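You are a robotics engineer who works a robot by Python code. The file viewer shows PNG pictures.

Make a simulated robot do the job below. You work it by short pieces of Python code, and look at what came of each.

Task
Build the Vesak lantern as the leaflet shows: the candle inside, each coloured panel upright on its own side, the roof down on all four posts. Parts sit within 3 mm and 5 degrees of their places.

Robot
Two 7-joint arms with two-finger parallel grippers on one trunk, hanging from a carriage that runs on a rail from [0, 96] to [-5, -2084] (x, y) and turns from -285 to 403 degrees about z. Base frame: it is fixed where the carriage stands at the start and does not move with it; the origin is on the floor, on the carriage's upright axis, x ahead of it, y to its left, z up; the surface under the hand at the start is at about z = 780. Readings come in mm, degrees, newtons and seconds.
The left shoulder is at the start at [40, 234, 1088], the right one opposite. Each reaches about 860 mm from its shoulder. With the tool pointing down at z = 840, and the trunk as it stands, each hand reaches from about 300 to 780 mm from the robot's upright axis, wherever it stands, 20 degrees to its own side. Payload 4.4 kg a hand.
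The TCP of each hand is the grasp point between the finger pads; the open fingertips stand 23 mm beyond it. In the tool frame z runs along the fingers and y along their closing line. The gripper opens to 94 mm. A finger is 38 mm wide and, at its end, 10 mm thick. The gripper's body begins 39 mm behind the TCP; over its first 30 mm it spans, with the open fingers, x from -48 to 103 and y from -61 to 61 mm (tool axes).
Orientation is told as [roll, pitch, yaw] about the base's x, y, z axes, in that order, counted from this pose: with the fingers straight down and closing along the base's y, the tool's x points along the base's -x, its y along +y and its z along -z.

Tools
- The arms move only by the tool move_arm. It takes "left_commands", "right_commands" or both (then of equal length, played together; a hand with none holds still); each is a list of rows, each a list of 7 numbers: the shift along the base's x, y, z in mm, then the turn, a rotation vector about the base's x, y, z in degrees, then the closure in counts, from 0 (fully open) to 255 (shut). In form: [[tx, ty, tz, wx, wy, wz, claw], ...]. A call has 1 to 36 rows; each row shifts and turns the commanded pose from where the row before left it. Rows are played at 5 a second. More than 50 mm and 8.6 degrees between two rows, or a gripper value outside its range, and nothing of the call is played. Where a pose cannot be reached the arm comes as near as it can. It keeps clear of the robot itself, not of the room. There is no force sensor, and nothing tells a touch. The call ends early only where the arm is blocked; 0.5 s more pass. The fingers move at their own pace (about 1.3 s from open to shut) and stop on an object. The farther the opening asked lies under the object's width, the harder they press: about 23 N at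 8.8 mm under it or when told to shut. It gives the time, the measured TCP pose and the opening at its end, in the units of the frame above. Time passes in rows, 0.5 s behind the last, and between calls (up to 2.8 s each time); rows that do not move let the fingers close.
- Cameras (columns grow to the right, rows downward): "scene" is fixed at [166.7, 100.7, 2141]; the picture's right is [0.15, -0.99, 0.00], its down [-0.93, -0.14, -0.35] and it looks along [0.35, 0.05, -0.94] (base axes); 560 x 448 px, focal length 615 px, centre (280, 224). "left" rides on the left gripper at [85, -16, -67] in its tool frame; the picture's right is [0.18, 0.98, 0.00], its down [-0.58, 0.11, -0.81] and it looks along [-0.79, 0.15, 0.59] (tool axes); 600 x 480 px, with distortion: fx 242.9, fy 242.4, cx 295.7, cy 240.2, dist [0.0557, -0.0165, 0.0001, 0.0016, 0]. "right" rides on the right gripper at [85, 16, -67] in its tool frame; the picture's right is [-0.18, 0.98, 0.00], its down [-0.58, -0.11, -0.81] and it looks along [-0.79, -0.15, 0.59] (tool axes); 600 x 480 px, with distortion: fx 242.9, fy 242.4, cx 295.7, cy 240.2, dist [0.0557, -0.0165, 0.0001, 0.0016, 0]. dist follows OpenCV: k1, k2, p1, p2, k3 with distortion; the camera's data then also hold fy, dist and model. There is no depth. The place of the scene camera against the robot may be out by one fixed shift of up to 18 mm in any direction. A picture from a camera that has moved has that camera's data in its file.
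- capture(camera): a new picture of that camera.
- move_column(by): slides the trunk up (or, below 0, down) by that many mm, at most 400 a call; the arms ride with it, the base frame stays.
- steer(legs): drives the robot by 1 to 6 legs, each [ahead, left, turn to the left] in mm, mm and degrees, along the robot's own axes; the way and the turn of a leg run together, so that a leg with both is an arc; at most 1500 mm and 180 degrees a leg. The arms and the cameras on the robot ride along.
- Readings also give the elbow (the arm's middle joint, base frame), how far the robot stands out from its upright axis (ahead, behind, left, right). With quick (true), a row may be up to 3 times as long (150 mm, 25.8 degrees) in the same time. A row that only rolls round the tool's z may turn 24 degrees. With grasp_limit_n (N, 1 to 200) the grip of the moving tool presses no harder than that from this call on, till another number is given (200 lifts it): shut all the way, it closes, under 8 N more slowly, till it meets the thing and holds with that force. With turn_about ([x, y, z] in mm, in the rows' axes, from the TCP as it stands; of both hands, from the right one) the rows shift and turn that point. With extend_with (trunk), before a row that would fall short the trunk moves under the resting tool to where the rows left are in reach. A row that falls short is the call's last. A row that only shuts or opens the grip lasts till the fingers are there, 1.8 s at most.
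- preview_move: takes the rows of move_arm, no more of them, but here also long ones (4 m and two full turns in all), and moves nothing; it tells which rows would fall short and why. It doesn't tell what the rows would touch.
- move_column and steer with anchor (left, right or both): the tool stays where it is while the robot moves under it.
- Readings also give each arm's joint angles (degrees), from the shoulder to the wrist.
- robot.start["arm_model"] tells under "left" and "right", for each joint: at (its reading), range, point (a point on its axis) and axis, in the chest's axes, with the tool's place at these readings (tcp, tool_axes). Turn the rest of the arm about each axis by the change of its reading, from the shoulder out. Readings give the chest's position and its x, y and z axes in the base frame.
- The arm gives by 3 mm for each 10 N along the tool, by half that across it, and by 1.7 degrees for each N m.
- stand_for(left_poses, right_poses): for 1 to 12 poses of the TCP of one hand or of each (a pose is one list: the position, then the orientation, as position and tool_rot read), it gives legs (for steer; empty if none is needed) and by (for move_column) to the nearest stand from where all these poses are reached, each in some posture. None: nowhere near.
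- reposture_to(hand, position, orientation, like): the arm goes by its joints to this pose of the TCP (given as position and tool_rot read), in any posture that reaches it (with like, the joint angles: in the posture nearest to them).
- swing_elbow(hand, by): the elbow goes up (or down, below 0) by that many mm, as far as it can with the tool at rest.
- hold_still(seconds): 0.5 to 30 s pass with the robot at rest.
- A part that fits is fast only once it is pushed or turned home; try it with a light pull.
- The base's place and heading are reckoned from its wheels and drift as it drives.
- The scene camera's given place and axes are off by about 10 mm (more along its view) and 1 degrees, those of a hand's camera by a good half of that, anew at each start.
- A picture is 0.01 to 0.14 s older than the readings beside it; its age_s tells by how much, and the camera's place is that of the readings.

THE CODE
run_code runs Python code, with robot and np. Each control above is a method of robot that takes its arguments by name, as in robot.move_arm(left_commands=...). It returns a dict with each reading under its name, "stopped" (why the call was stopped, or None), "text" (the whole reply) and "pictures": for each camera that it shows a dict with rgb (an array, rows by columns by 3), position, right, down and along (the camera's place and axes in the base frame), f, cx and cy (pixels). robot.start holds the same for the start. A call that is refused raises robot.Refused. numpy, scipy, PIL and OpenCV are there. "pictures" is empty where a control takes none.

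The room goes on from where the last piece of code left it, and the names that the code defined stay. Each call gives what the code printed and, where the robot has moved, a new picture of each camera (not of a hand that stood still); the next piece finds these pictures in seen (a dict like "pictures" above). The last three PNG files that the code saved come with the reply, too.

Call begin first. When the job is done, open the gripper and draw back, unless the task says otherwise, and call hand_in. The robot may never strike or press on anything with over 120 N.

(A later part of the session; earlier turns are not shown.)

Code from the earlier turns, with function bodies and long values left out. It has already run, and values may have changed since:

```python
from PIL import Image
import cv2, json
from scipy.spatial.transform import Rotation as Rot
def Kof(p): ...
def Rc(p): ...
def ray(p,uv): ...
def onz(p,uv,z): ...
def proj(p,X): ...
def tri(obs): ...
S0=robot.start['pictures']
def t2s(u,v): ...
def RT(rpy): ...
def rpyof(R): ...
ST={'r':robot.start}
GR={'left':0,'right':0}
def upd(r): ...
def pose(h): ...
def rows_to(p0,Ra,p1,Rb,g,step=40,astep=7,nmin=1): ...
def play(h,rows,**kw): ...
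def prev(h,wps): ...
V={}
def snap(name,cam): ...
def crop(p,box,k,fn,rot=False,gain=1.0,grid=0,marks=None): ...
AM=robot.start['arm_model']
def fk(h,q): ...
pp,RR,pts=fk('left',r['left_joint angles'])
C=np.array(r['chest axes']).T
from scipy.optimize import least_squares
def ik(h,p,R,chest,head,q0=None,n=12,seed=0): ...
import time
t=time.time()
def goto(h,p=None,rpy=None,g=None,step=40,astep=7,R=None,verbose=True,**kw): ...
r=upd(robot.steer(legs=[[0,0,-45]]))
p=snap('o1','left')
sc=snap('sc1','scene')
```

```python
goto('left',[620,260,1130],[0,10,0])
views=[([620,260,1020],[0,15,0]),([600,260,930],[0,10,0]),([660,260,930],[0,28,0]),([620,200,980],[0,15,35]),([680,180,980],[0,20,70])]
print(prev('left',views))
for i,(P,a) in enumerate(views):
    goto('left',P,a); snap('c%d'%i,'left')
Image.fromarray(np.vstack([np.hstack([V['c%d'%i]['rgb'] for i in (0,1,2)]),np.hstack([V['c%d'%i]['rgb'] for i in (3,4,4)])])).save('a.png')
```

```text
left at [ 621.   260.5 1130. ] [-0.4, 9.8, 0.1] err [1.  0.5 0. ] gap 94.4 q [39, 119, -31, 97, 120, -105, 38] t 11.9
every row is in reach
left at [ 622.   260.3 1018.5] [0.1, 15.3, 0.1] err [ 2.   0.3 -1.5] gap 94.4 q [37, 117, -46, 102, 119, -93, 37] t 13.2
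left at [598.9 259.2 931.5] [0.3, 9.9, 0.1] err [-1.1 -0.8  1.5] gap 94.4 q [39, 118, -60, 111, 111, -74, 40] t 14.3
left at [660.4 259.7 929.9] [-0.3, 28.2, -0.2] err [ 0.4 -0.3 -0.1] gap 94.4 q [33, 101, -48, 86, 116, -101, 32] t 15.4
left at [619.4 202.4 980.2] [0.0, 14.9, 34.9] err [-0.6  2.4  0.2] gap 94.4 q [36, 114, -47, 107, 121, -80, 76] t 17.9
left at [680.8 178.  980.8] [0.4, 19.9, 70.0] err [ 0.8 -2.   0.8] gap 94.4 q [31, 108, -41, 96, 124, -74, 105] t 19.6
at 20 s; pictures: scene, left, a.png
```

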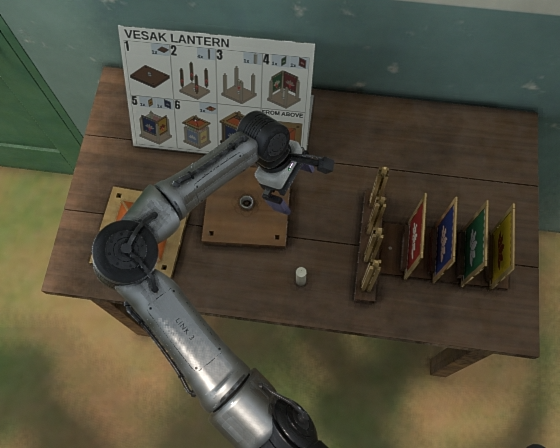

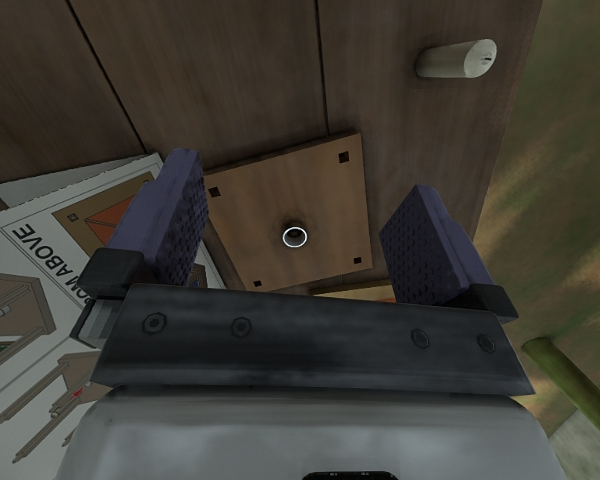

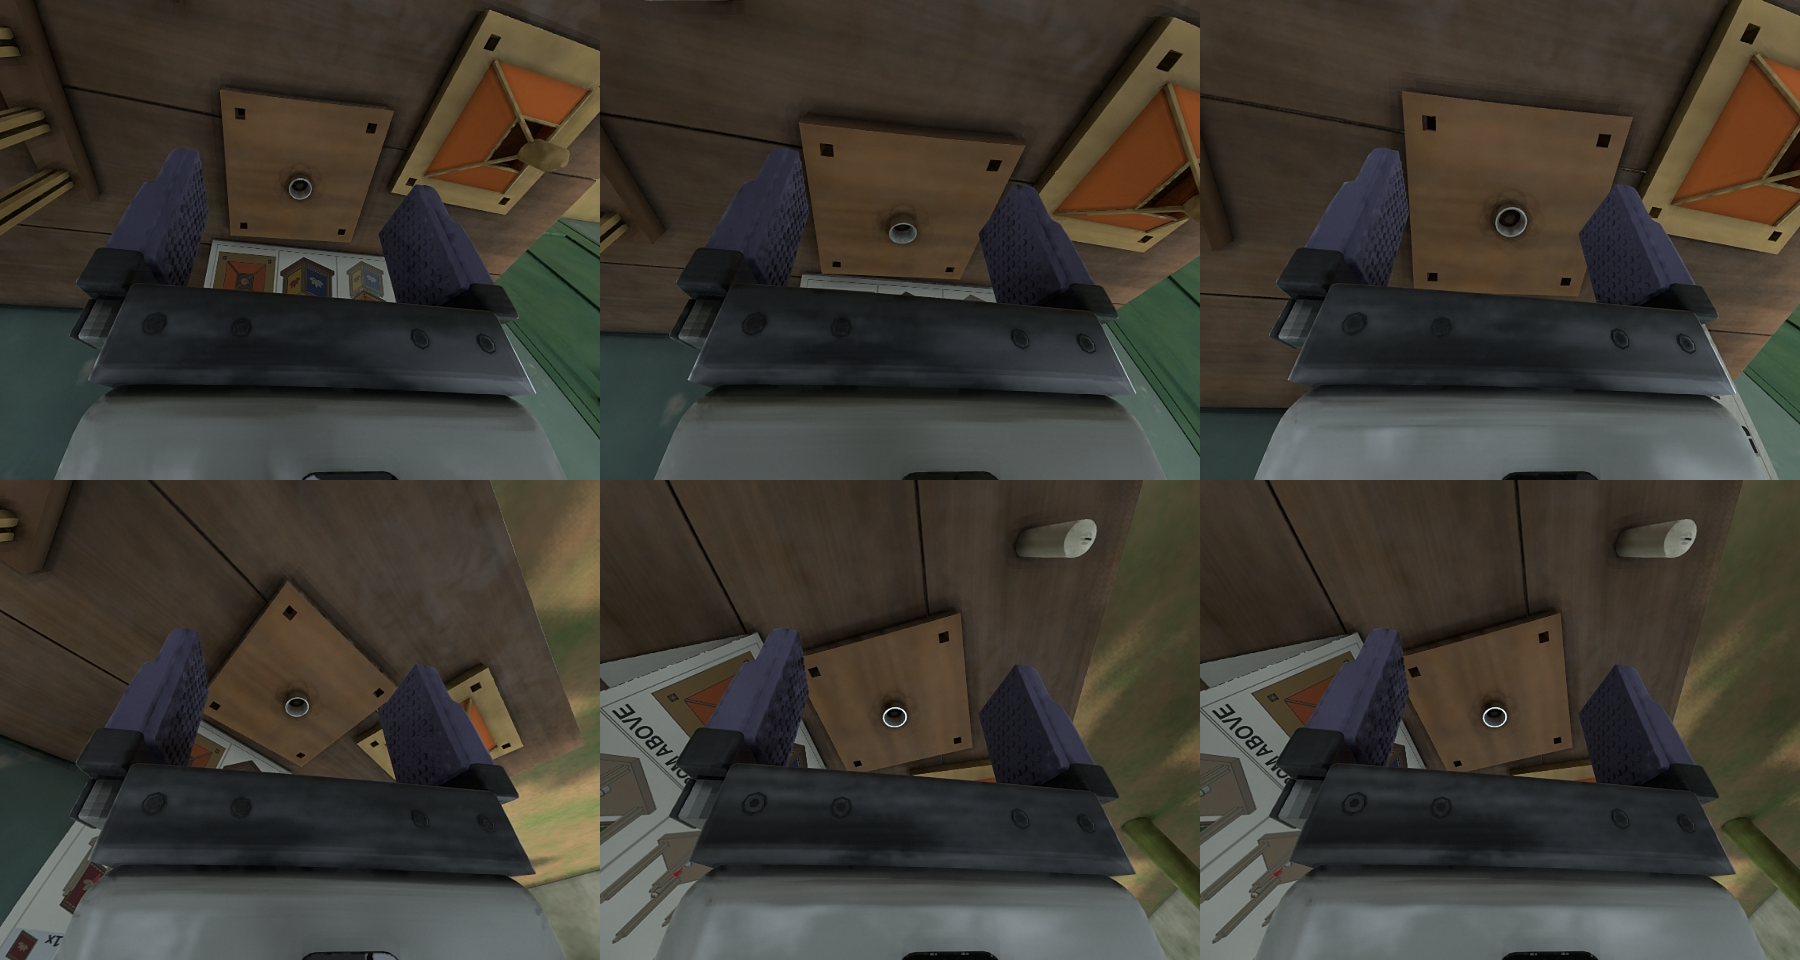

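```python
views=[([690,170,950],[0,5,90]),([620,260,980],[15,15,10]),([620,260,980],[-18,15,-5]),([620,330,980],[0,15,-40]),([680,350,980],[0,15,-85]),([600,320,950],[0,0,-35]),([570,260,980],[0,-5,0]),([590,260,900],[0,0,0])]
print(prev('left',views))
for i,(P,a) in enumerate(views):
    goto('left',P,a); snap('c%d'%(i+5),'left')
def sheet(names,fn='a.png',nc=3):
    ims=[V[n]['rgb'][:300] for n in names]
    while len(ims)%nc: ims.append(ims[0]*0)
    Image.fromarray(np.vstack([np.hstack(ims[i:i+nc]) for i in range(0,len(ims),nc)])).save(fn)
sheet(['c%d'%i for i in range(5,13)])
```

```text
every row is in reach
left at [689.3 171.4 949.3] [-0.4, 4.8, 90.0] err [-0.7  1.4 -0.7] gap 94.4 q [19, 107, -32, 101, 107, -72, 136] t 20.8
left at [621.4 258.4 980.9] [15.2, 15.3, 10.3] err [ 1.4 -1.6  0.9] gap 94.4 q [27, 114, -43, 103, 111, -94, 50] t 23.8
left at [619.2 259.9 980.5] [-18.2, 14.7, -5.0] err [-0.8 -0.1  0.5] gap 94.4 q [46, 117, -61, 100, 130, -81, 24] t 25.3
left at [619.7 329.  976.5] [0.0, 15.1, -40.1] err [-0.3 -1.  -3.5] gap 94.4 q [42, 119, -59, 102, 107, -88, -8] t 27.7
left at [680.1 351.3 980.1] [0.2, 14.8, -85.1] err [0.1 1.3 0.1] gap 94.4 q [42, 115, -57, 95, 95, -86, -54] t 29.5
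left at [600.4 320.1 952. ] [0.0, 0.0, -34.7] err [0.4 0.1 2. ] gap 94.4 q [50, 125, -69, 112, 106, -70, -2] t 31.6
left at [567.7 260.  980.7] [-0.1, -5.0, -0.1] err [-2.3  0.   0.7] gap 94.4 q [45, 129, -60, 124, 105, -65, 46] t 33.2
left at [592.5 261.6 898.7] [-0.2, 0.2, -0.1] err [ 2.5  1.6 -1.3] gap 94.4 q [42, 119, -68, 118, 100, -61, 45] t 34.3
at 34 s; pictures: scene, left, a.png
```

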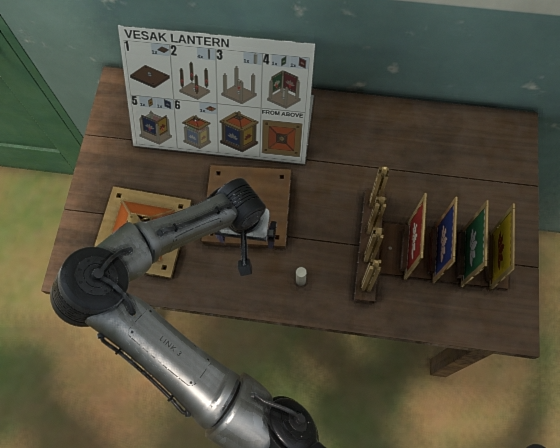

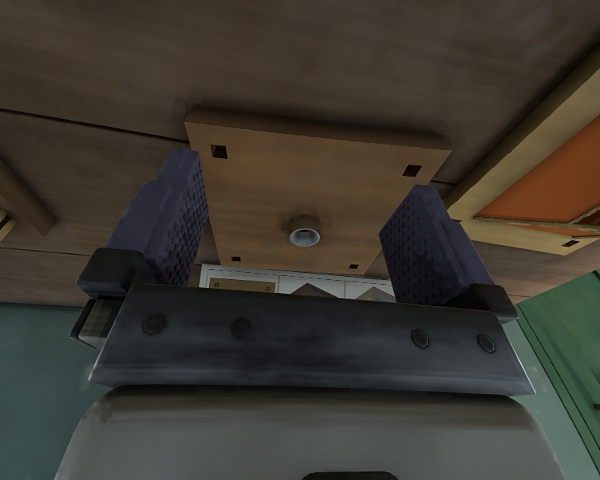

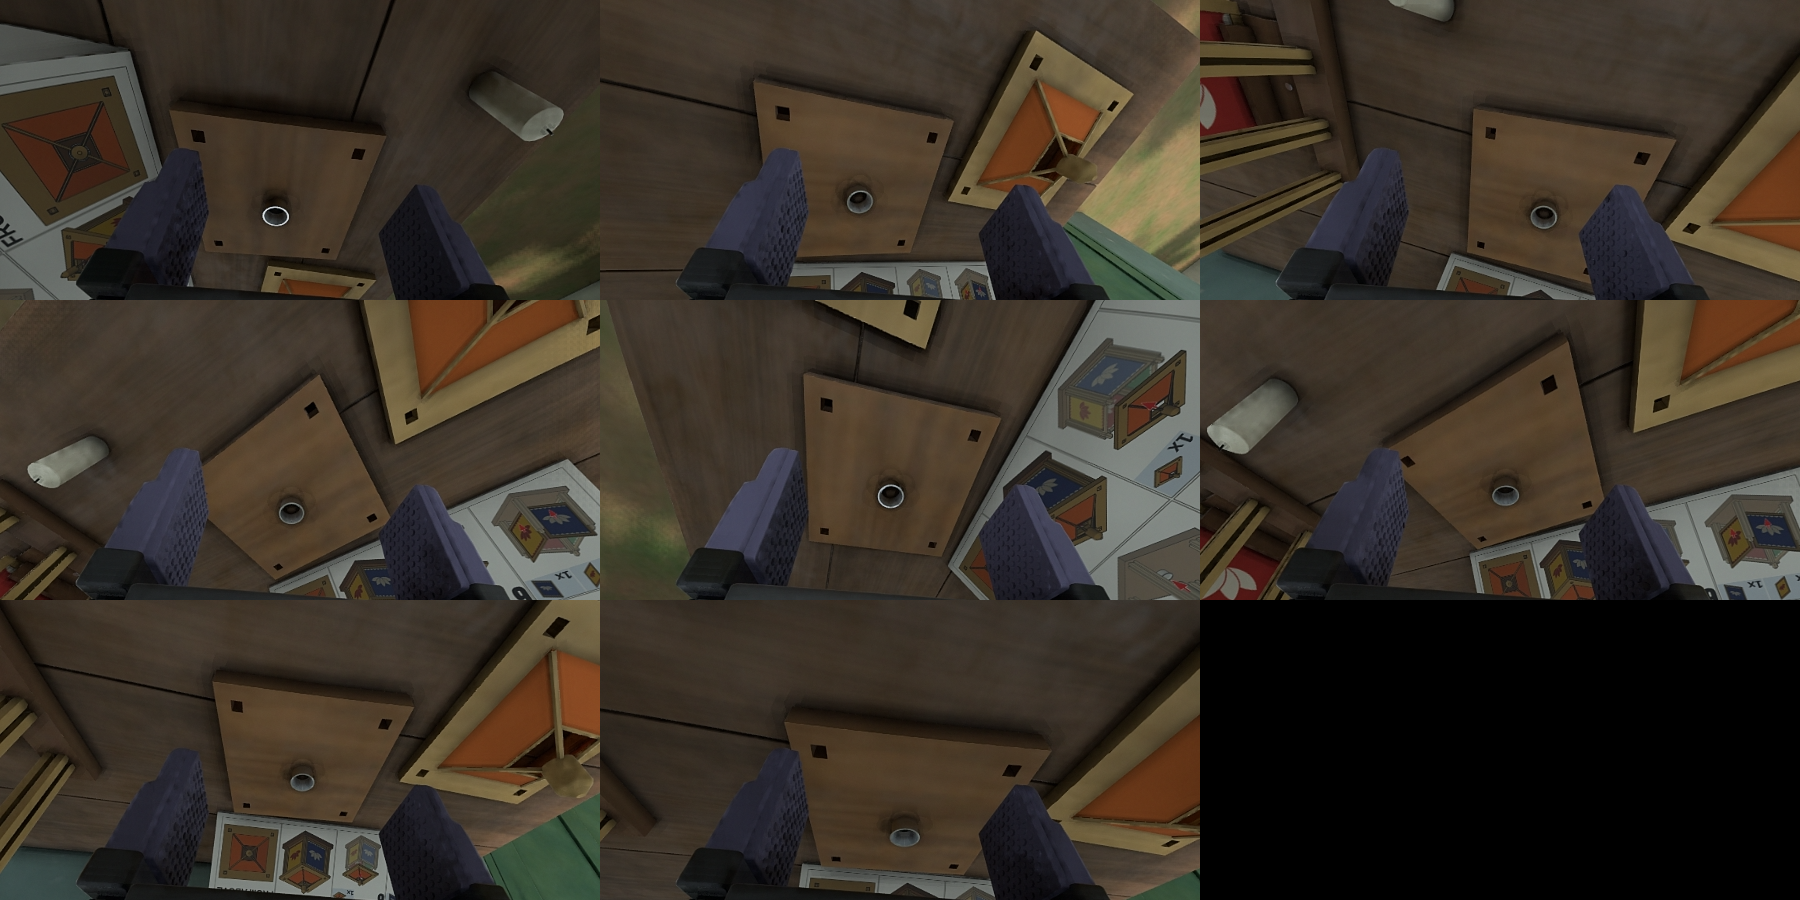

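```python
names=['c%d'%i for i in range(13)]
for n in names:
    p=V[n]; print(n,p['tR'].T@(p['position']-p['tp']),Rot.from_matrix(p['tR'].T@Rc(p)).as_rotvec(degrees=True))
Hs=np.array([tri([(V['c0'],a),(V['c8'],b)])[0] for a,b in [((371,128),(311,109)),((342,232),(372,218)),((244,226),(278,267))]])
print(Hs)
Hs=np.array([Hs[0],Hs[1],Hs[2],Hs[0]+Hs[2]-Hs[1]])
# gripper mask at full opening
GM=np.zeros((480,600),np.uint8)
cv2.fillPoly(GM,[np.array([(60,340),(72,275),(100,240),(140,178),(168,145),(202,145),(213,215),(195,282),(388,296),(374,230),(412,180),(440,183),(500,278),(522,300),(545,400),(600,480),(0,480)])],255)
def gray(p): return p['rgb'].astype(np.float32)@np.array([.45,.4,.15],np.float32)
def blob(p,uv,rad=14):
    g=gray(p);u,v=int(round(uv[0])),int(round(uv[1]))
    if not(rad<=u<600-rad and rad<=v<480-rad): return None
    w=g[v-rad:v+rad+1,u-rad:u+rad+1];m=GM[v-rad:v+rad+1,u-rad:u+rad+1]>0
    if m.mean()>.6: return None
    bg=np.median(w[~m]);bw=((w<bg*0.68)&~m).astype(np.uint8)
    n,lab,stt,cen=cv2.connectedComponentsWithStats(bw)
    best=None
    for i in range(1,n):
        x,y,ww,hh,a=stt[i]
        if a<12 or x==0 or y==0 or x+ww==2*rad+1 or y+hh==2*rad+1: continue
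        if (cv2.dilate((lab==i).astype(np.uint8),np.ones((3,3)))>0)[m].any(): continue
        d=np.linalg.norm(cen[i]-rad)
        if best is None or d<best[0]: best=(d,i)
    if best is None: return None
    mm=cv2.dilate((lab==best[1]).astype(np.uint8),np.ones((3,3)))>0
    wt=np.clip((bg*0.9-w)/(bg*0.45),0,1)*mm
    yy,xx=np.mgrid[-rad:rad+1,-rad:rad+1]
    return np.array([u+(wt*xx).sum()/wt.sum(),v+(wt*yy).sum()/wt.sum()])
OB=[]
for n in names:
    uv=proj(V[n],Hs)
    for j in range(4):
        b=blob(V[n],uv[j])
        if b is not None: OB.append((n,j,b))
print(len(OB))
MT0=np.array([85.,-16,-67]);MR0=Rot.from_matrix(np.array([V[n]['tR'].T@Rc(V[n]) for n in names])).mean().as_matrix()
def camfrom(p,mt,mr,d=None):
    tp,tR=p['tp'],p['tR']
    if d is not None: tp=tp+d[:3];tR=Rot.from_rotvec(np.radians(d[3:6])).as_matrix()@tR
    Rm=tR@mr;q=dict(p);q['position']=tp+tR@mt;q['right'],q['down'],q['along']=Rm.T
    q['tp']=tp;q['tR']=tR
    return q
def resid(x,per):
    mt=MT0+x[:3];mr=Rot.from_rotvec(np.radians(x[3:6])).as_matrix()@MR0;H=x[6:18].reshape(4,3)
    D=x[18:].reshape(-1,6) if per else np.zeros((len(names),6))
    cams={n:camfrom(V[n],mt,mr,D[i]) for i,n in enumerate(names)}
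    r=np.concatenate([proj(cams[n],H[j])[0]-b for n,j,b in OB])/0.25
    if per: r=np.r_[r,(D[:,:3]/0.7).ravel(),(D[:,3:]/0.12).ravel()]
    return r
x0=np.r_[np.zeros(6),Hs.ravel()]
print('before',np.std(resid(x0,0))*.25)
s=least_squares(resid,x0,args=(0,));print(s.x[:6],s.x[6:18].reshape(4,3),np.std(s.fun)*.25)
s2=least_squares(resid,np.r_[s.x,np.zeros(6*len(names))],args=(1,));print(s2.x[:6],s2.x[6:18].reshape(4,3),np.std(s2.fun[:2*len(OB)])*.25)
print(s2.x[18:].reshape(-1,6))
print(np.sqrt(np.diag(np.linalg.inv(s2.jac.T@s2.jac)))[:18])
```

```text
c0 [ 87.54 -15.97 -67.52] [-44.57 -37.19  73.02]
c1 [ 86.44 -16.42 -66.51] [-44.55 -36.99  73.14]
c2 [ 85.31 -17.01 -68.77] [-44.62 -37.04  73.1 ]
c3 [ 86.77 -14.8  -67.35] [-44.7  -37.02  73.09]
c4 [ 83.99 -15.4  -67.12] [-44.56 -37.03  73.15]
c5 [ 84.66 -14.87 -67.55] [-44.62 -37.09  72.96]
c6 [ 86.9  -15.9  -66.92] [-44.64 -37.06  73.16]
c7 [ 85.23 -15.98 -68.39] [-44.76 -37.05  73.4 ]
c8 [ 85.68 -15.54 -69.69] [-44.45 -37.18  73.11]
c9 [ 84.87 -17.52 -68.97] [-44.59 -37.04  73.09]
c10 [ 84.06 -16.85 -68.2 ] [-44.54 -36.93  73.  ]
c11 [ 85.06 -15.48 -68.15] [-44.54 -36.87  73.04]
c12 [ 87.11 -16.89 -67.54] [-44.6  -37.02  73.11]
[[613.97 356.55 810.72]
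 [757.6  366.1  817.45]
 [769.79 220.87 814.84]]
40
before 2.8744072050299856
[-3.9  -3.67  1.14 -0.11  0.39  0.29] [[616.32 353.67 803.  ]
 [765.08 362.53 803.27]
 [773.65 214.18 803.56]
 [625.71 204.67 803.1 ]] 0.46872137170375056
[-2.54 -3.6   0.9  -0.04  0.34  0.29] [[615.59 354.04 802.27]
 [765.36 363.14 802.23]
 [774.24 213.71 802.52]
 [624.96 204.26 802.23]] 0.06834585482931808
[[-0.38 -0.41 -0.29 -0.05  0.05 -0.04]
 [-0.59  0.12 -0.81  0.02  0.04 -0.05]
 [ 0.34 -0.34  0.5  -0.01 -0.    0.05]
 [ 0.2   0.05 -0.01  0.   -0.03  0.02]
 [ 0.21  0.14 -0.18 -0.01 -0.03  0.01]
 [-0.3  -0.13  0.05 -0.01  0.03  0.03]
 [-0.27  0.16  0.12  0.03  0.04 -0.  ]
 [ 0.08  0.56 -0.05  0.08 -0.   -0.06]
 [ 0.35  0.58  0.22  0.04 -0.04 -0.02]
 [-0.45 -0.04  0.87 -0.05  0.05  0.05]
 [ 0.36 -0.4   0.09 -0.03 -0.02  0.  ]
 [ 0.5   0.18 -0.13 -0.   -0.03  0.02]
 [-0.08 -0.48 -0.37 -0.05  0.   -0.  ]]
[1.43 1.22 1.51 0.16 0.14 0.36 0.83 0.89 1.31 0.89 0.86 1.38 0.8  0.75 1.46 0.74 0.71 1.35]
at 34 s; pictures: none, as the robot has not moved
```

```python
def use_cam(p):
    q=dict(p);q['tR']=Rc(p)@MR0.T;q['tp']=p['position']-q['tR']@MT0;return q
Vb={n:V[n] for n in names}
for n in names: V[n]=use_cam(Vb[n])
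s=least_squares(resid,x0,args=(0,));print('cam pose',s.x[:6],s.x[6:18].reshape(4,3),np.std(s.fun)*.25)
chest=np.array(ST['r']['chest position']);C=np.array(ST['r']['chest axes']).T
for n in names:
    a,b,_=fk('left',Vb[n]['q']);q=dict(Vb[n]);q['tp']=C@a+chest;q['tR']=C@b
    print(n,'fk-read',q['tp']-Vb[n]['tp'],'cam-read',V[n]['tp']-Vb[n]['tp'],Rot.from_matrix(V[n]['tR']@Vb[n]['tR'].T).as_rotvec(degrees=True),Vb[n]['age_s'])
    V[n]=q
s=least_squares(resid,x0,args=(0,));print('fk',s.x[:6],s.x[6:18].reshape(4,3),np.std(s.fun)*.25)
for n in names: V[n]=Vb[n]
for i in range(3):
    r=upd(robot.hold_still(seconds=0.5));p=snap('tmp','left');print(r['left_position'],r['left_tool_rot'],use_cam(p)['tp'],rpyof(use_cam(p)['tR']),r['chest position'])
print(robot.capture(camera='left')['text'])
```

```text
cam pose [-0.77 -5.23  2.27  0.45  0.22 -0.56] [[612.17 353.18 799.7 ]
 [763.3  365.14 799.79]
 [775.27 213.91 800.21]
 [624.1  202.11 800.12]] 0.4415022203523537
c0 fk-read [-0.82 -1.35 -0.64] cam-read [-2.16 -0.11  1.26] [-0.11 -0.11  0.03] 0.029
c1 fk-read [-0.96 -0.53 -1.69] cam-read [-1.59 -0.44 -0.31] [ 0.    0.06 -0.01] 0.023
c2 fk-read [ 0.06 -0.74  0.27] cam-read [ 0.59 -0.98  1.73] [ 0.01 -0.02 -0.  ] 0.039
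c3 fk-read [-0.18 -0.95  0.02] cam-read [-2.04  0.22  0.87] [0.09 0.01 0.01] 0.023
c4 fk-read [-0.43 -0.23 -1.05] cam-read [-0.19  1.08 -0.26] [-0.03 -0.   -0.03] 0.04
c5 fk-read [ 0.05  0.07 -0.14] cam-read [-1.21  0.45  0.6 ] [ 0.07 -0.06  0.11] 0.04
c6 fk-read [-0.76 -0.07 -0.58] cam-read [-1.77 -0.24  0.48] [ 0.03 -0.01 -0.06] 0.04
c7 fk-read [-0.39  0.17 -0.2 ] cam-read [0.31 0.4  1.45] [ 0.16 -0.14 -0.26] 0.04
c8 fk-read [-0.02  0.33  0.15] cam-read [0.15 0.07 2.73] [-0.14  0.1  -0.04] 0.024
c9 fk-read [-0.8  -0.96  1.35] cam-read [-1.46 -0.75  1.86] [-0.    0.01  0.02] 0.041
c10 fk-read [-0.11 -1.11  0.93] cam-read [ 0.26 -1.04  1.06] [0.02 0.09 0.13] 0.024
c11 fk-read [ 0.29 -0.53  1.03] cam-read [-0.33  0.72  0.92] [0.   0.14 0.12] 0.024
c12 fk-read [-0.45 -0.83 -1.08] cam-read [-2.12 -0.85  0.54] [0.02 0.01 0.01] 0.041
fk [-2.31 -5.71 -0.35 -0.19  0.51 -0.07] [[614.48 353.61 801.8 ]
 [765.23 363.48 801.6 ]
 [774.79 213.09 801.37]
 [624.49 202.87 801.82]] 0.2773891447591845
[592.1, 261.5, 898.9] [-0.1, 0.2, -0.1] [590.05 260.74 899.32] [-0.16  0.16 -0.12] [-0.2, -0.4, 1087.6]
[592.0, 261.5, 898.9] [-0.1, 0.2, -0.1] [590.04 260.75 899.42] [-0.15  0.16 -0.12] [-0.2, -0.4, 1087.6]
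[592.1, 261.6, 898.9] [-0.1, 0.1, -0.1] [590.05 260.75 899.42] [-0.15  0.16 -0.12] [-0.2, -0.4, 1087.6]
taken
at 36 s; pictures: scene
```

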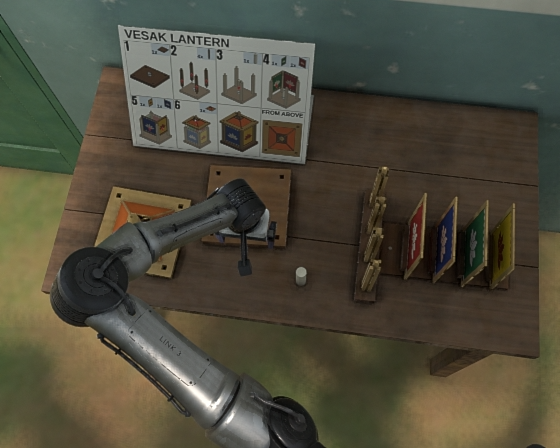

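```python
CH=np.array([-0.2,0.3,1087.6]);CC=Rot.from_euler('z',-45.17,degrees=True).as_matrix()
print(Rot.from_matrix(C).as_euler('xyz',degrees=True))
def fkw(q,r=None):
    a,b,_=fk('left',q)
    dz=0 if r is None else (-225.0-r['trunk travel left (down, up)'][0])
    U,_,Vt=np.linalg.svd(b)
    return CC@a+CH+[0,0,dz],CC@(U@Vt)
FKB=np.zeros(3);CMB=np.zeros(3)
dif=np.array([[fkw(Vb[n]['q'])[0]-Vb[n]['tp'],use_cam(Vb[n])['tp']-Vb[n]['tp']] for n in names]);print(dif.mean(0),dif.std(0))
print(np.mean([Rot.from_matrix(fkw(Vb[n]['q'])[1]@Vb[n]['tR'].T).as_rotvec(degrees=True) for n in names],0))
def fuse(p,w=(.5,.25,.25)):
    a,b=fkw(p['q'],p.get('rd'));c=use_cam(p)
    q=dict(p);q['tp']=w[0]*a+w[1]*p['tp']+w[2]*c['tp']
    q['tR']=Rot.from_matrix([b,p['tR'],c['tR']]).mean(weights=w).as_matrix();return q
def holes(b):
    cx,cy,z,th,L=b[:5];Rz=Rot.from_euler('z',th,degrees=True).as_matrix()
    return np.array([[-1,1,0],[1,1,0],[1,-1,0],[-1,-1,0]])*L/2@Rz.T+[cx,cy,z]
def resid2(x,per,sp=.35,sa=.06):
    mt=MT0+x[:3];mr=Rot.from_rotvec(np.radians(x[3:6])).as_matrix()@MR0;H=holes(x[6:11])
    D=x[11:].reshape(-1,6) if per else np.zeros((len(names),6))
    cams={n:camfrom(V[n],mt,mr,D[i]) for i,n in enumerate(names)}
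    r=np.concatenate([proj(cams[n],H[j])[0]-b for n,j,b in OB])/0.15
    if per: r=np.r_[r,(D[:,:3]/sp).ravel(),(D[:,3:]/sa).ravel()]
    return r
xx=np.r_[np.zeros(6),695,283,802,3.7,150]
for w in [(1,0,0),(.7,.15,.15),(.5,.25,.25),(.34,.33,.33),(0,.5,.5)]:
    for n in names: V[n]=fuse(Vb[n],w)
    s=least_squares(resid2,xx,args=(0,));print(w,s.x,np.std(s.fun)*.15)
    s2=least_squares(resid2,np.r_[s.x,np.zeros(6*len(names))],args=(1,));print('   ',s2.x[:11],np.std(s2.fun[:2*len(OB)])*.15,s2.cost)
print(np.sqrt(np.diag(np.linalg.inv(s2.jac.T@s2.jac)))[:11])
```

```text
[  0.    -0.01 -45.22]
[[-0.68  0.83 -0.25]
 [-0.89 -0.11  0.99]] [[0.39 0.52 0.86]
 [1.   0.65 0.81]]
[ 0.04 -0.01  0.05]
(1, 0, 0) [ -1.82  -5.36  -0.13  -0.15   0.41  -0.02 694.39 284.71 801.55   3.79 150.98] 0.2980587196030398
    [ -0.77  -3.81   0.12  -0.06   0.27   0.26 694.41 284.99 801.43   3.6  151.2 ] 0.08044102065799451 23.85389437385032
(0.7, 0.15, 0.15) [ -2.01  -5.09   0.47  -0.06   0.38  -0.05 694.43 284.4  801.53   3.86 150.76] 0.21903245276350558
    [ -1.12  -3.76   0.63  -0.04   0.27   0.26 694.44 284.61 801.47   3.59 150.94] 0.07473665908507338 17.535807070085124
(0.5, 0.25, 0.25) [ -2.13  -4.92   0.86  -0.     0.36  -0.07 694.46 284.19 801.51   3.9  150.62] 0.20381956459417766
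    [ -1.35  -3.73   0.98  -0.03   0.28   0.26 694.46 284.35 801.5    3.59 150.77] 0.07325218998677163 16.418842289317993
(0.34, 0.33, 0.33) [ -2.21  -4.78   1.17   0.04   0.34  -0.09 694.48 284.03 801.49   3.94 150.52] 0.22016489282711474
    [ -1.54  -3.71   1.25  -0.03   0.28   0.26 694.48 284.15 801.53   3.59 150.63] 0.07350692142971339 17.310665260422972
(0, 0.5, 0.5) [ -2.37  -4.5    1.8    0.14   0.31  -0.13 694.52 283.68 801.44   4.02 150.33] 0.31481509789538714
    [ -1.93  -3.66   1.83  -0.01   0.28   0.25 694.51 283.71 801.57   3.58 150.35] 0.07817195906084543 24.483306719192644
[0.71 0.62 0.76 0.07 0.05 0.19 0.2  0.2  0.66 0.19 0.53]
at 36 s; pictures: none, as the robot has not moved
```

```python
MT=MT0+np.array([-1.5,-3.8,1.0]);MR=Rot.from_rotvec(np.radians([-0.03,0.28,0.25])).as_matrix()@MR0
BASE=np.array([694.5,284.3,801.5,3.6,150.5])
RAW=dict(Vb)
def cal(p): return camfrom(fuse(p),MT,MR)
for n in names: V[n]=cal(RAW[n])
def snapL(name):
    p=snap(name,'left');p['rd']={k:ST['r'][k] for k in ('trunk travel left (down, up)',)};RAW[name]=p;V[name]=cal(p);return V[name]
def pose(h):
    r=ST['r'];p,R=np.array(r[h+'_position'],float),RT(r[h+'_tool_rot'])
    if h=='left':
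        a,b=fkw(r['left_joint angles'],r)
        p=0.62*a+0.38*p+np.array([-0.15,-0.13,0.25]);R=Rot.from_matrix([b,R]).mean(weights=[.62,.38]).as_matrix()
    return p,R
goto('left',[620,260,1000],[0,0,-45])
views=[([640,150,990],[0,0,-90]),([680,110,1040],[0,10,-90]),([590,100,1040],[0,10,-90]),([600,30,1070],[0,20,-45]),([560,0,1070],[0,22,0]),([650,0,1070],[0,25,0])]
print(prev('left',views))
for i,(P,a) in enumerate(views[:3]):
    goto('left',P,a); snapL('p%d'%i)
sheet(['p0','p1','p2'],nc=2)
```

```text
left at [ 620.57  257.11 1000.72] [0.1, 0.4, -45.0] err [ 0.57 -2.89  0.72] gap 94.4 q [46, 119, -54, 111, 107, -80, -3] t 37.6
every row is in reach
left at [638.5  151.47 990.37] [0.0, -0.1, -90.2] err [-1.5   1.47  0.37] gap 94.4 q [43, 102, -40, 111, 100, -90, -32] t 39.5
left at [ 679.12  109.67 1025.42] [0.0, 9.6, -89.9] err [ -0.88  -0.33 -14.58] gap 94.4 q [66, 82, -48, 101, 85, -116, -29] t 41.3
t: 41.3
left_position: [678.7, 109.2, 1039.0]
left_tool_rot: [0.0, 9.6, -89.9]
left_finger_gap: 94.4
left_joint angles: [65.6, 82.3, -48.2, 100.7, 85.1, -116.3, -29.3]
left_elbow: [509.5, 340.6, 1101.7]
right_position: [340.9, -546.0, 1085.2]
right_tool_rot: [0.1, 0.0, -45.2]
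right_finger_gap: 94.6
right_joint angles: [90.2, 21.2, -65.5, 70.1, -98.7, 113.1, -132.8]
right_elbow: [36.6, -527.9, 1124.6]
left joints allow a turn about the tool's z of: [140.0, -200.0]
trunk travel left (down, up): [-225.0, 545.0]
robot x, y, heading: [-2.2, -0.4, -45.1]
stands out: [682.0, 94.0, 669.0, 426.0]
chest position: [0.9, 0.3, 1110.8]
chest axes: [[0.7044, -0.7098, 0.0], [0.7098, 0.7044, 0.0001], [-0.0001, -0.0001, 1.0]]
Traceback (most recent call last):
  File "code14", line 19, in <module>
    goto('left',P,a); snapL('p%d'%i)
    ~~~~^^^^^^^^^^^^
  File "code7", line 10, in goto
    if np.linalg.norm(q-p)>8: print(r['text']); raise RuntimeError('fell short')
                                                ^^^^^^^^^^^^^^^^^^^^^^^^^^^^^^^^
RuntimeError: fell short
at 41 s; pictures: scene, left
```

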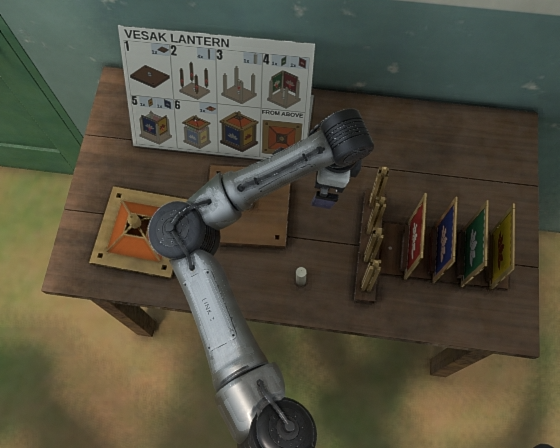

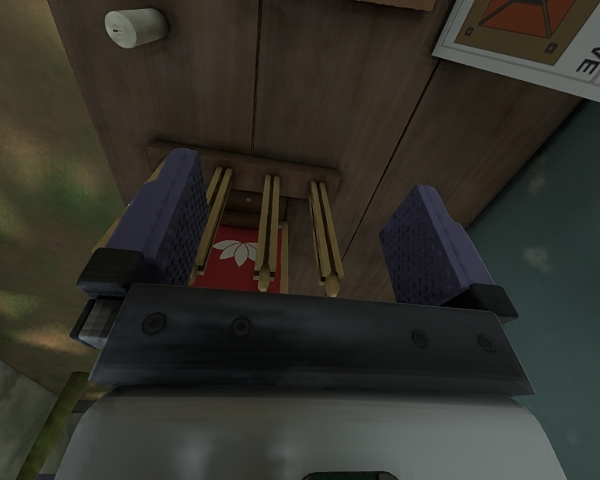

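```python
def fkw(q,r=None):
    a,b,_=fk('left',q)
    dz=0
    if r is not None:
        dz=(-225.0-r['trunk travel left (down, up)'][0])
        if 'chest position' in r:
            dr=r['chest position'][2]-CH[2]
            if abs(dr-dz)>1.6: dz=dr
    U,_,Vt=np.linalg.svd(b)
    return CC@a+CH+[0,0,dz],CC@(U@Vt)
def snapL(name):
    p=snap(name,'left');p['rd']={k:ST['r'][k] for k in ('trunk travel left (down, up)','chest position')};RAW[name]=p;V[name]=cal(p);return V[name]
snapL('p1')
r=upd(robot.move_column(by=140,anchor='left'));print(r['text'])
print(pose('left')[0])
crop('p0',(130,120,430,300),4,'a.png',grid=20,gain=1.6)
```

```text
t: 45.5
left_position: [678.5, 109.3, 1038.9]
left_tool_rot: [0.1, 9.6, -89.9]
left_finger_gap: 94.4
left_joint angles: [62.5, 84.8, -68.2, 102.0, 82.0, -93.5, -27.7]
left_elbow: [498.7, 354.2, 1228.5]
right_position: [341.0, -545.8, 1226.7]
right_tool_rot: [0.1, 0.0, -45.2]
right_finger_gap: 94.6
right_joint angles: [90.7, 21.1, -65.8, 69.9, -98.3, 113.1, -132.8]
right_elbow: [38.0, -525.2, 1264.4]
trunk travel left (down, up): [-387.0, 383.0]
robot x, y, heading: [-2.2, -0.4, -45.1]
stands out: [682.0, 94.0, 669.0, 426.0]
chest position: [-0.7, -0.7, 1246.4]
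chest axes: [[0.7044, -0.7098, 0.0], [0.7098, 0.7044, 0.0], [0.0, 0.0, 1.0]]
[ 678.91  109.7  1038.59]
at 46 s; pictures: scene, right, a.png
```

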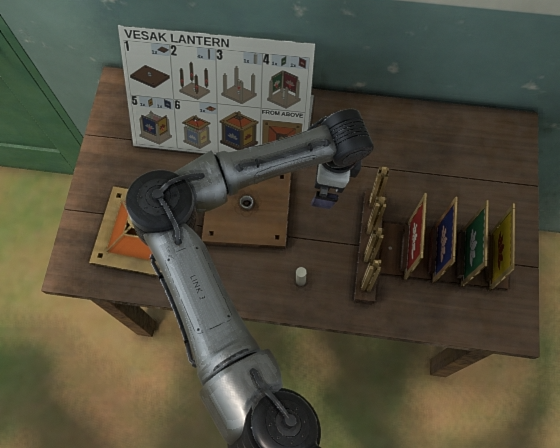

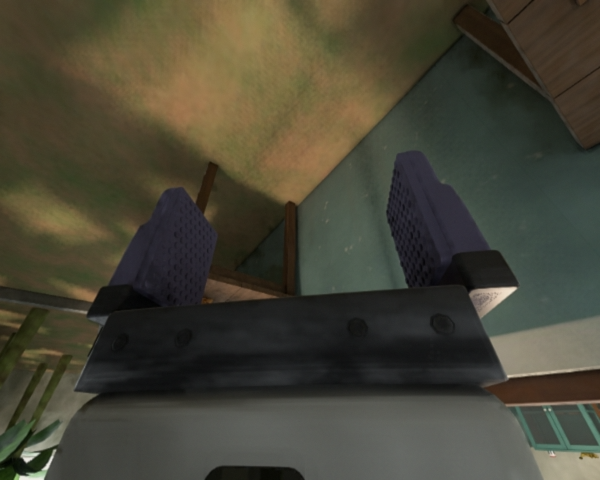

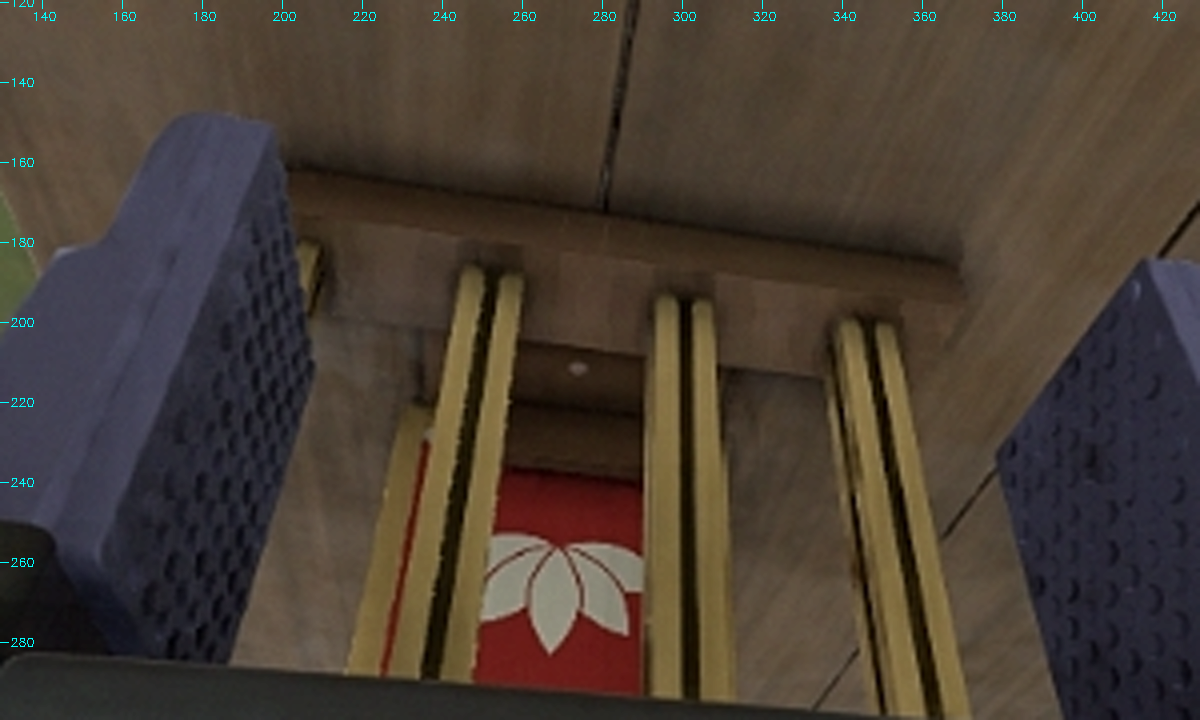

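```python
def fkw(q,r=None):
    a,b,_=fk('left',q)
    dz=0 if r is None else r['chest position'][2]-CH[2]
    U,_,Vt=np.linalg.svd(b)
    return CC@a+CH+[0,0,dz],CC@(U@Vt)
V['p1']=cal(RAW['p1'])
print(tri([(V['p0'],(302,194)),(V['p1'],(273,176))]))
views=[([680,70,1060],[0,15,-90]),([590,70,1060],[0,15,-90]),([600,30,1070],[0,20,-45]),([520,-10,1060],[0,10,0]),([650,-10,1060],[0,20,0])]
print(prev('left',views))
for i,(P,a) in enumerate(views):
    goto('left',P,a); snapL('p%d'%(i+2));print(ST['r']['chest position'])
sheet(['p%d'%i for i in range(1,7)],nc=3)
```

```text
(array([669.44,   1.68, 798.9 ]), [0.5633159178768058, 0.548333107167336])
every row is in reach
left at [ 681.26   70.48 1060.77] [0.1, 14.8, -89.9] err [1.26 0.48 0.77] gap 94.4 q [66, 77, -66, 100, 79, -105, -24] t 46.4
[-0.7, -0.6, 1246.4]
left at [ 588.84   71.13 1058.95] [0.2, 15.3, -89.7] err [-1.16  1.13 -1.05] gap 94.4 q [63, 83, -66, 119, 83, -104, -9] t 47.5
[-0.6, -0.7, 1246.4]
left at [ 600.46   27.82 1070.36] [-0.1, 19.8, -45.3] err [ 0.46 -2.18  0.36] gap 94.4 q [64, 74, -63, 107, 95, -111, 33] t 49.2
[-0.6, -0.8, 1246.4]
left at [ 518.98  -10.32 1059.71] [-0.2, 10.1, -0.3] err [-1.02 -0.32 -0.29] gap 94.4 q [60, 77, -61, 125, 94, -93, 91] t 51.1
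[-0.6, -0.8, 1246.4]
left at [ 650.85   -8.11 1059.29] [0.2, 20.0, 0.0] err [ 0.85  1.89 -0.71] gap 94.4 q [63, 69, -60, 92, 99, -103, 68] t 52.4
[-0.8, -0.7, 1246.4]
at 52 s; pictures: scene, left, a.png
```

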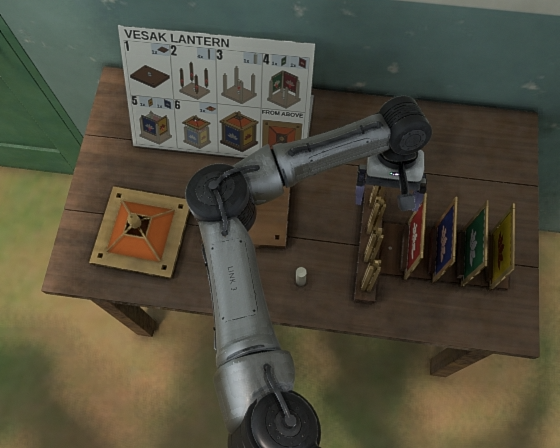

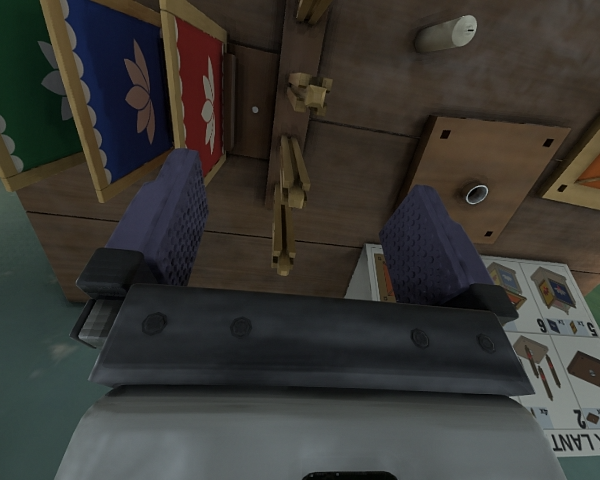

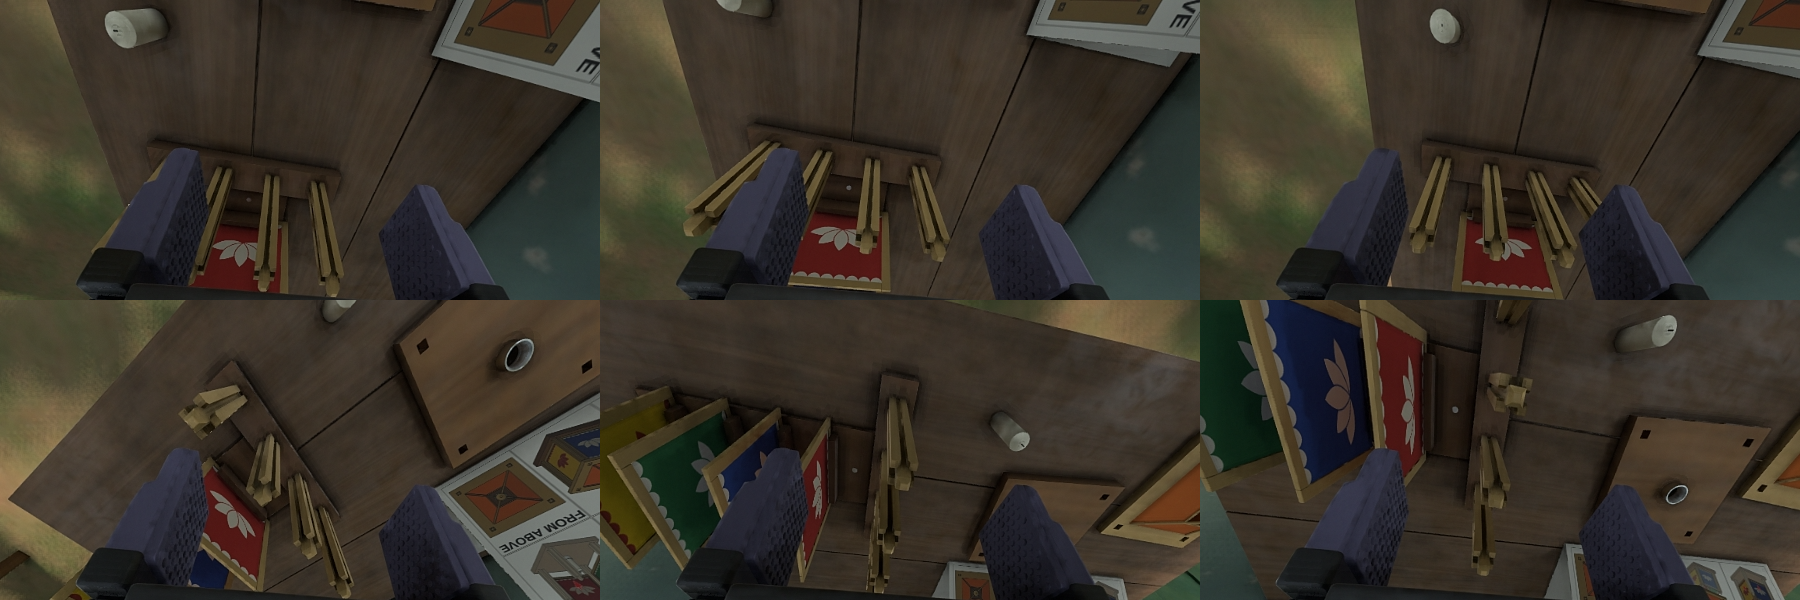

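```python
crop('p6',(265,55,345,225),8,'a.png',grid=10,gain=1.7)
crop('p3',(195,145,395,275),7,'b.png',grid=10,gain=1.7)
crop('p2',(200,145,380,275),7,'c.png',grid=10,gain=1.7)
```

```text
at 52 s; pictures: a.png, b.png, c.png
```

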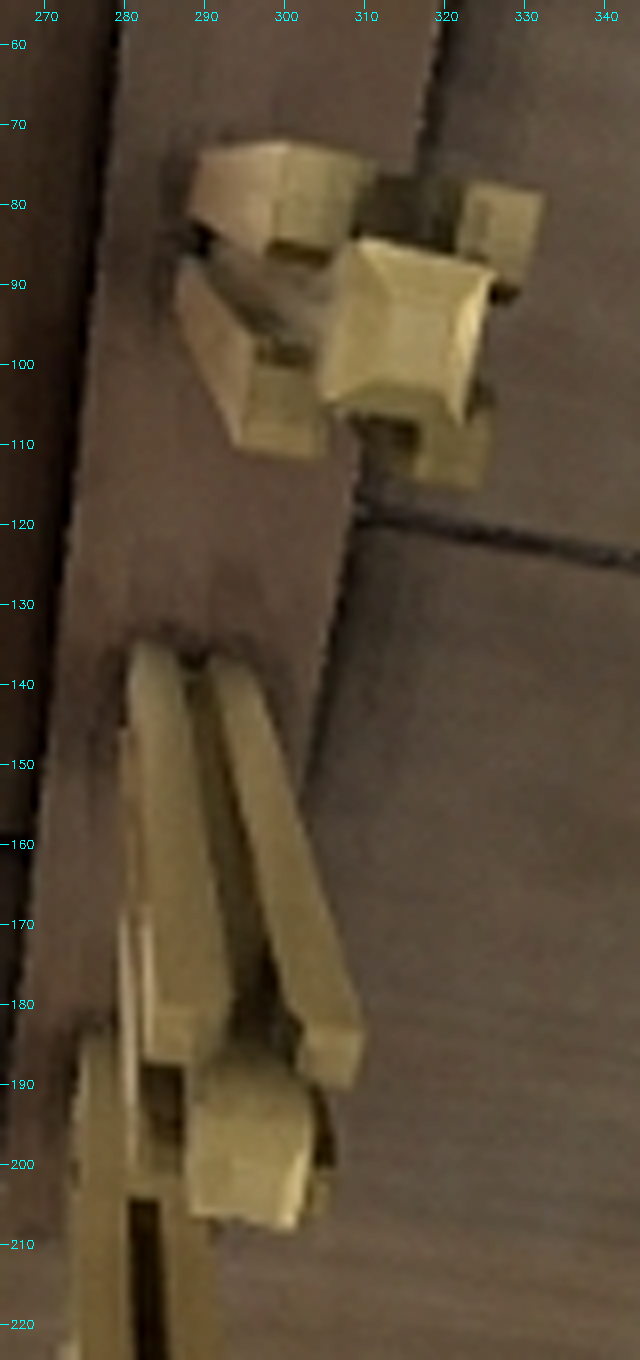

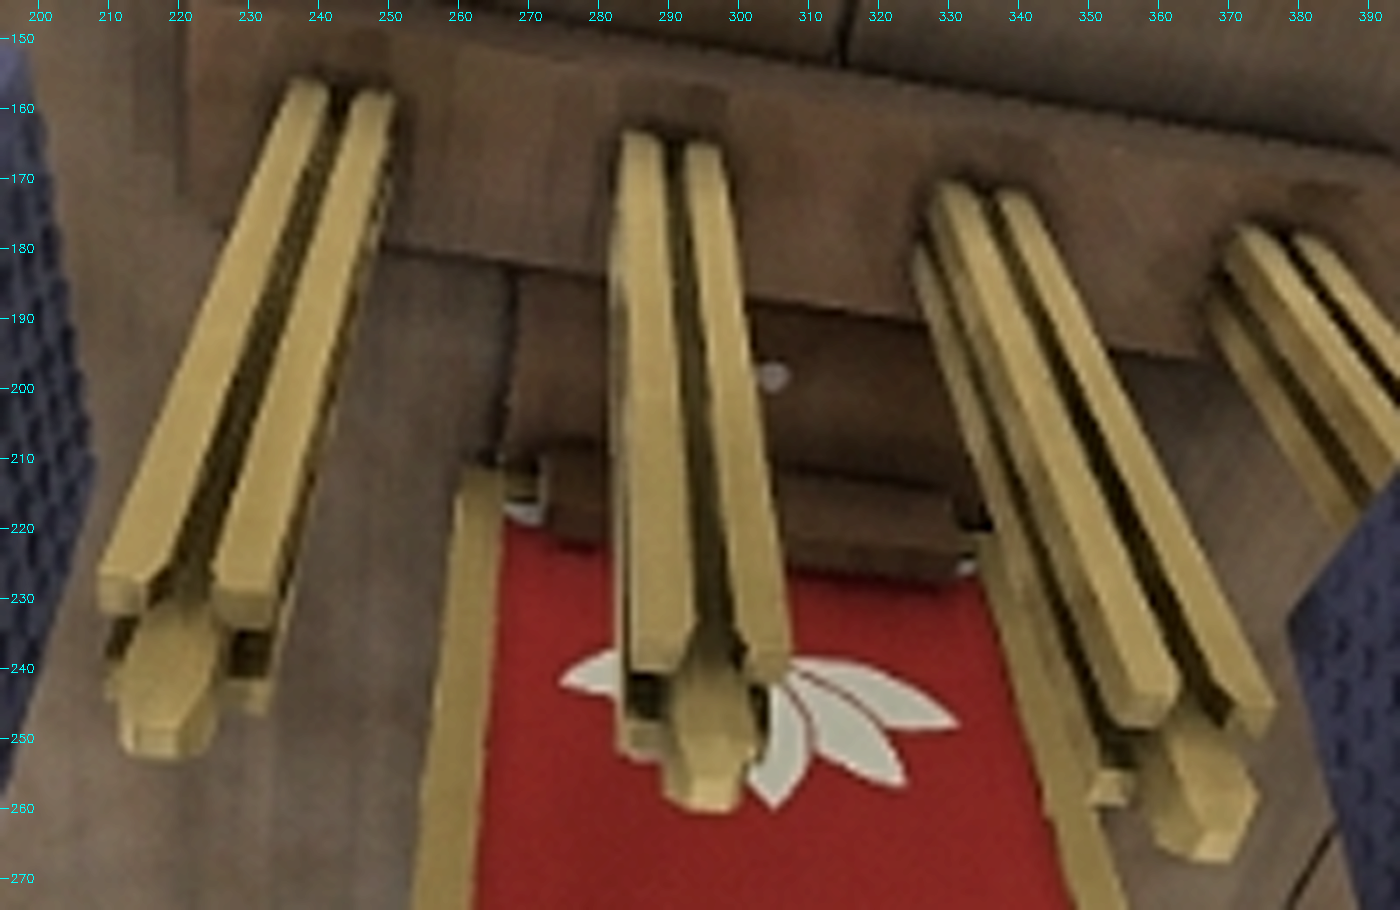

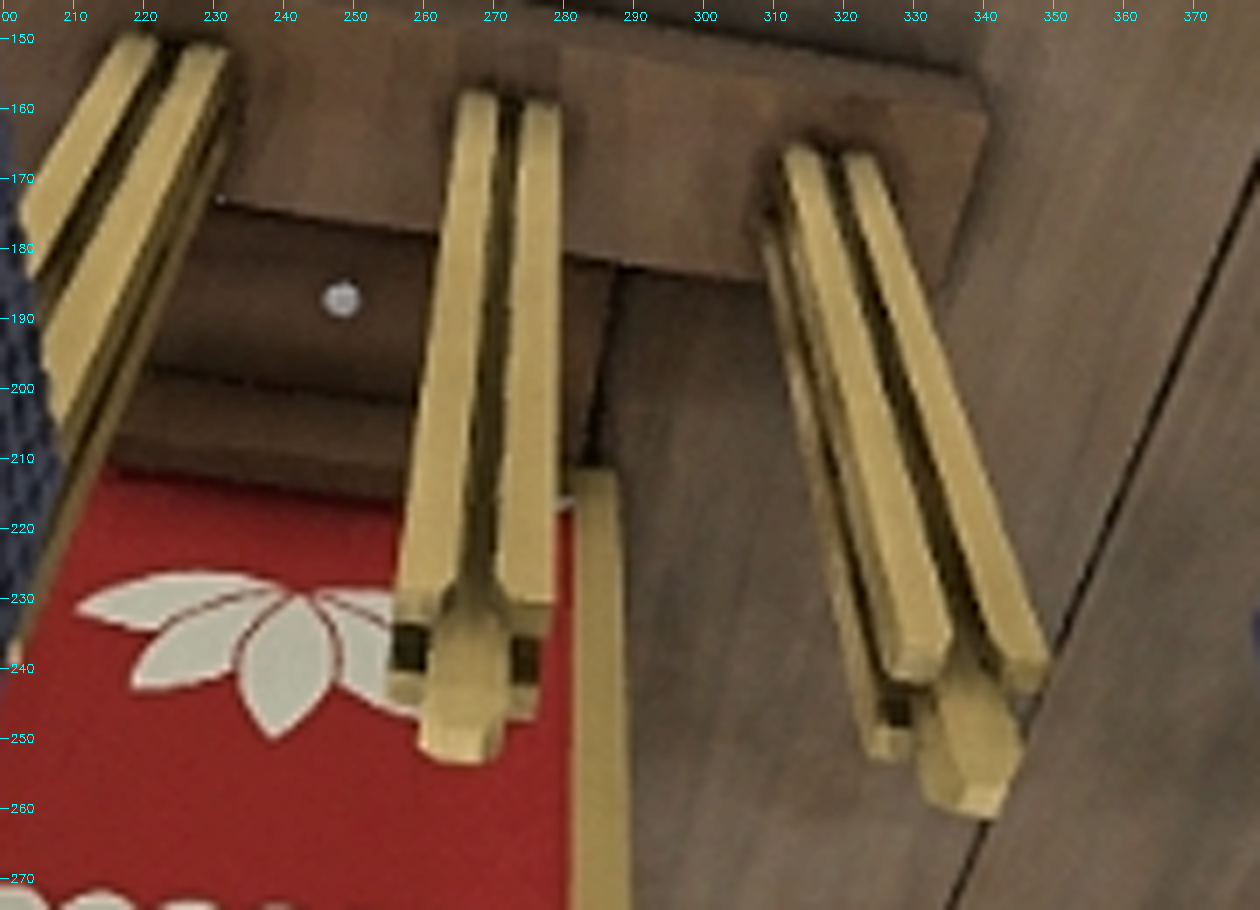

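```python
def T(*o):
    X,e=tri([(V[n],uv) for n,uv in o]);print(X,np.round(e,2));return X
print('B near +y');T(('p6',(332.3,78.7)),('p3',(284.7,238)))
print('B far +y');T(('p6',(324.3,115.8)),('p3',(307.2,239.5)))
print('B near -y');T(('p6',(293.8+6.5,72.5)),('p3',(282.7,252)))
print('B pin top');T(('p6',(317.5,97)),('p3',(294.8,258.3)))
print('C pin top');T(('p6',(296.3,204)),('p3',(366.5,265.3)),('p2',(265,251.3)))
print('C near +y');T(('p6',(309.8,183.5)),('p3',(354.3,244)),('p2',(256,229)))
print('C far +y');T(('p3',(376.5,245.3)),('p2',(278.2,230.5)))
print('C bottom +y');T(('p3',(335.5,171.3)),('p2',(272.3,158.3)),('p0',(301,194)))
print('dot');T(('p3',(304.7,198.3)),('p2',(248.3,187.3)),('p0',(273.7,211.3)),('p6',(255,110)))
crop('p5',(260,60,340,300),5,'a.png',grid=10,gain=1.7)
crop('p4',(170,70,370,300),5,'b.png',grid=10,gain=1.7)
```

```text
B near +y
[590.91   4.81 975.8 ] [0.62 0.34]
B far +y
[610.89   4.97 974.72] [0.05 0.03]
B near -y
[591.47 -14.2  972.88] [0.29 0.15]
B pin top
[600.68  -4.17 991.09] [0.51 0.28]
C pin top
[666.88  -4.88 989.92] [0.83 0.89 0.45]
C near +y
[656.79   4.79 972.65] [0.67 1.19 0.75]
C far +y
[676.73   6.31 973.22] [0.44 0.46]
C bottom +y
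[667.68   7.04 805.11] [0.61 0.41 0.3 ]
dot
[635.39 -50.88 789.51] [0.48 0.21 0.37 0.48]
at 52 s; pictures: a.png, b.png
```

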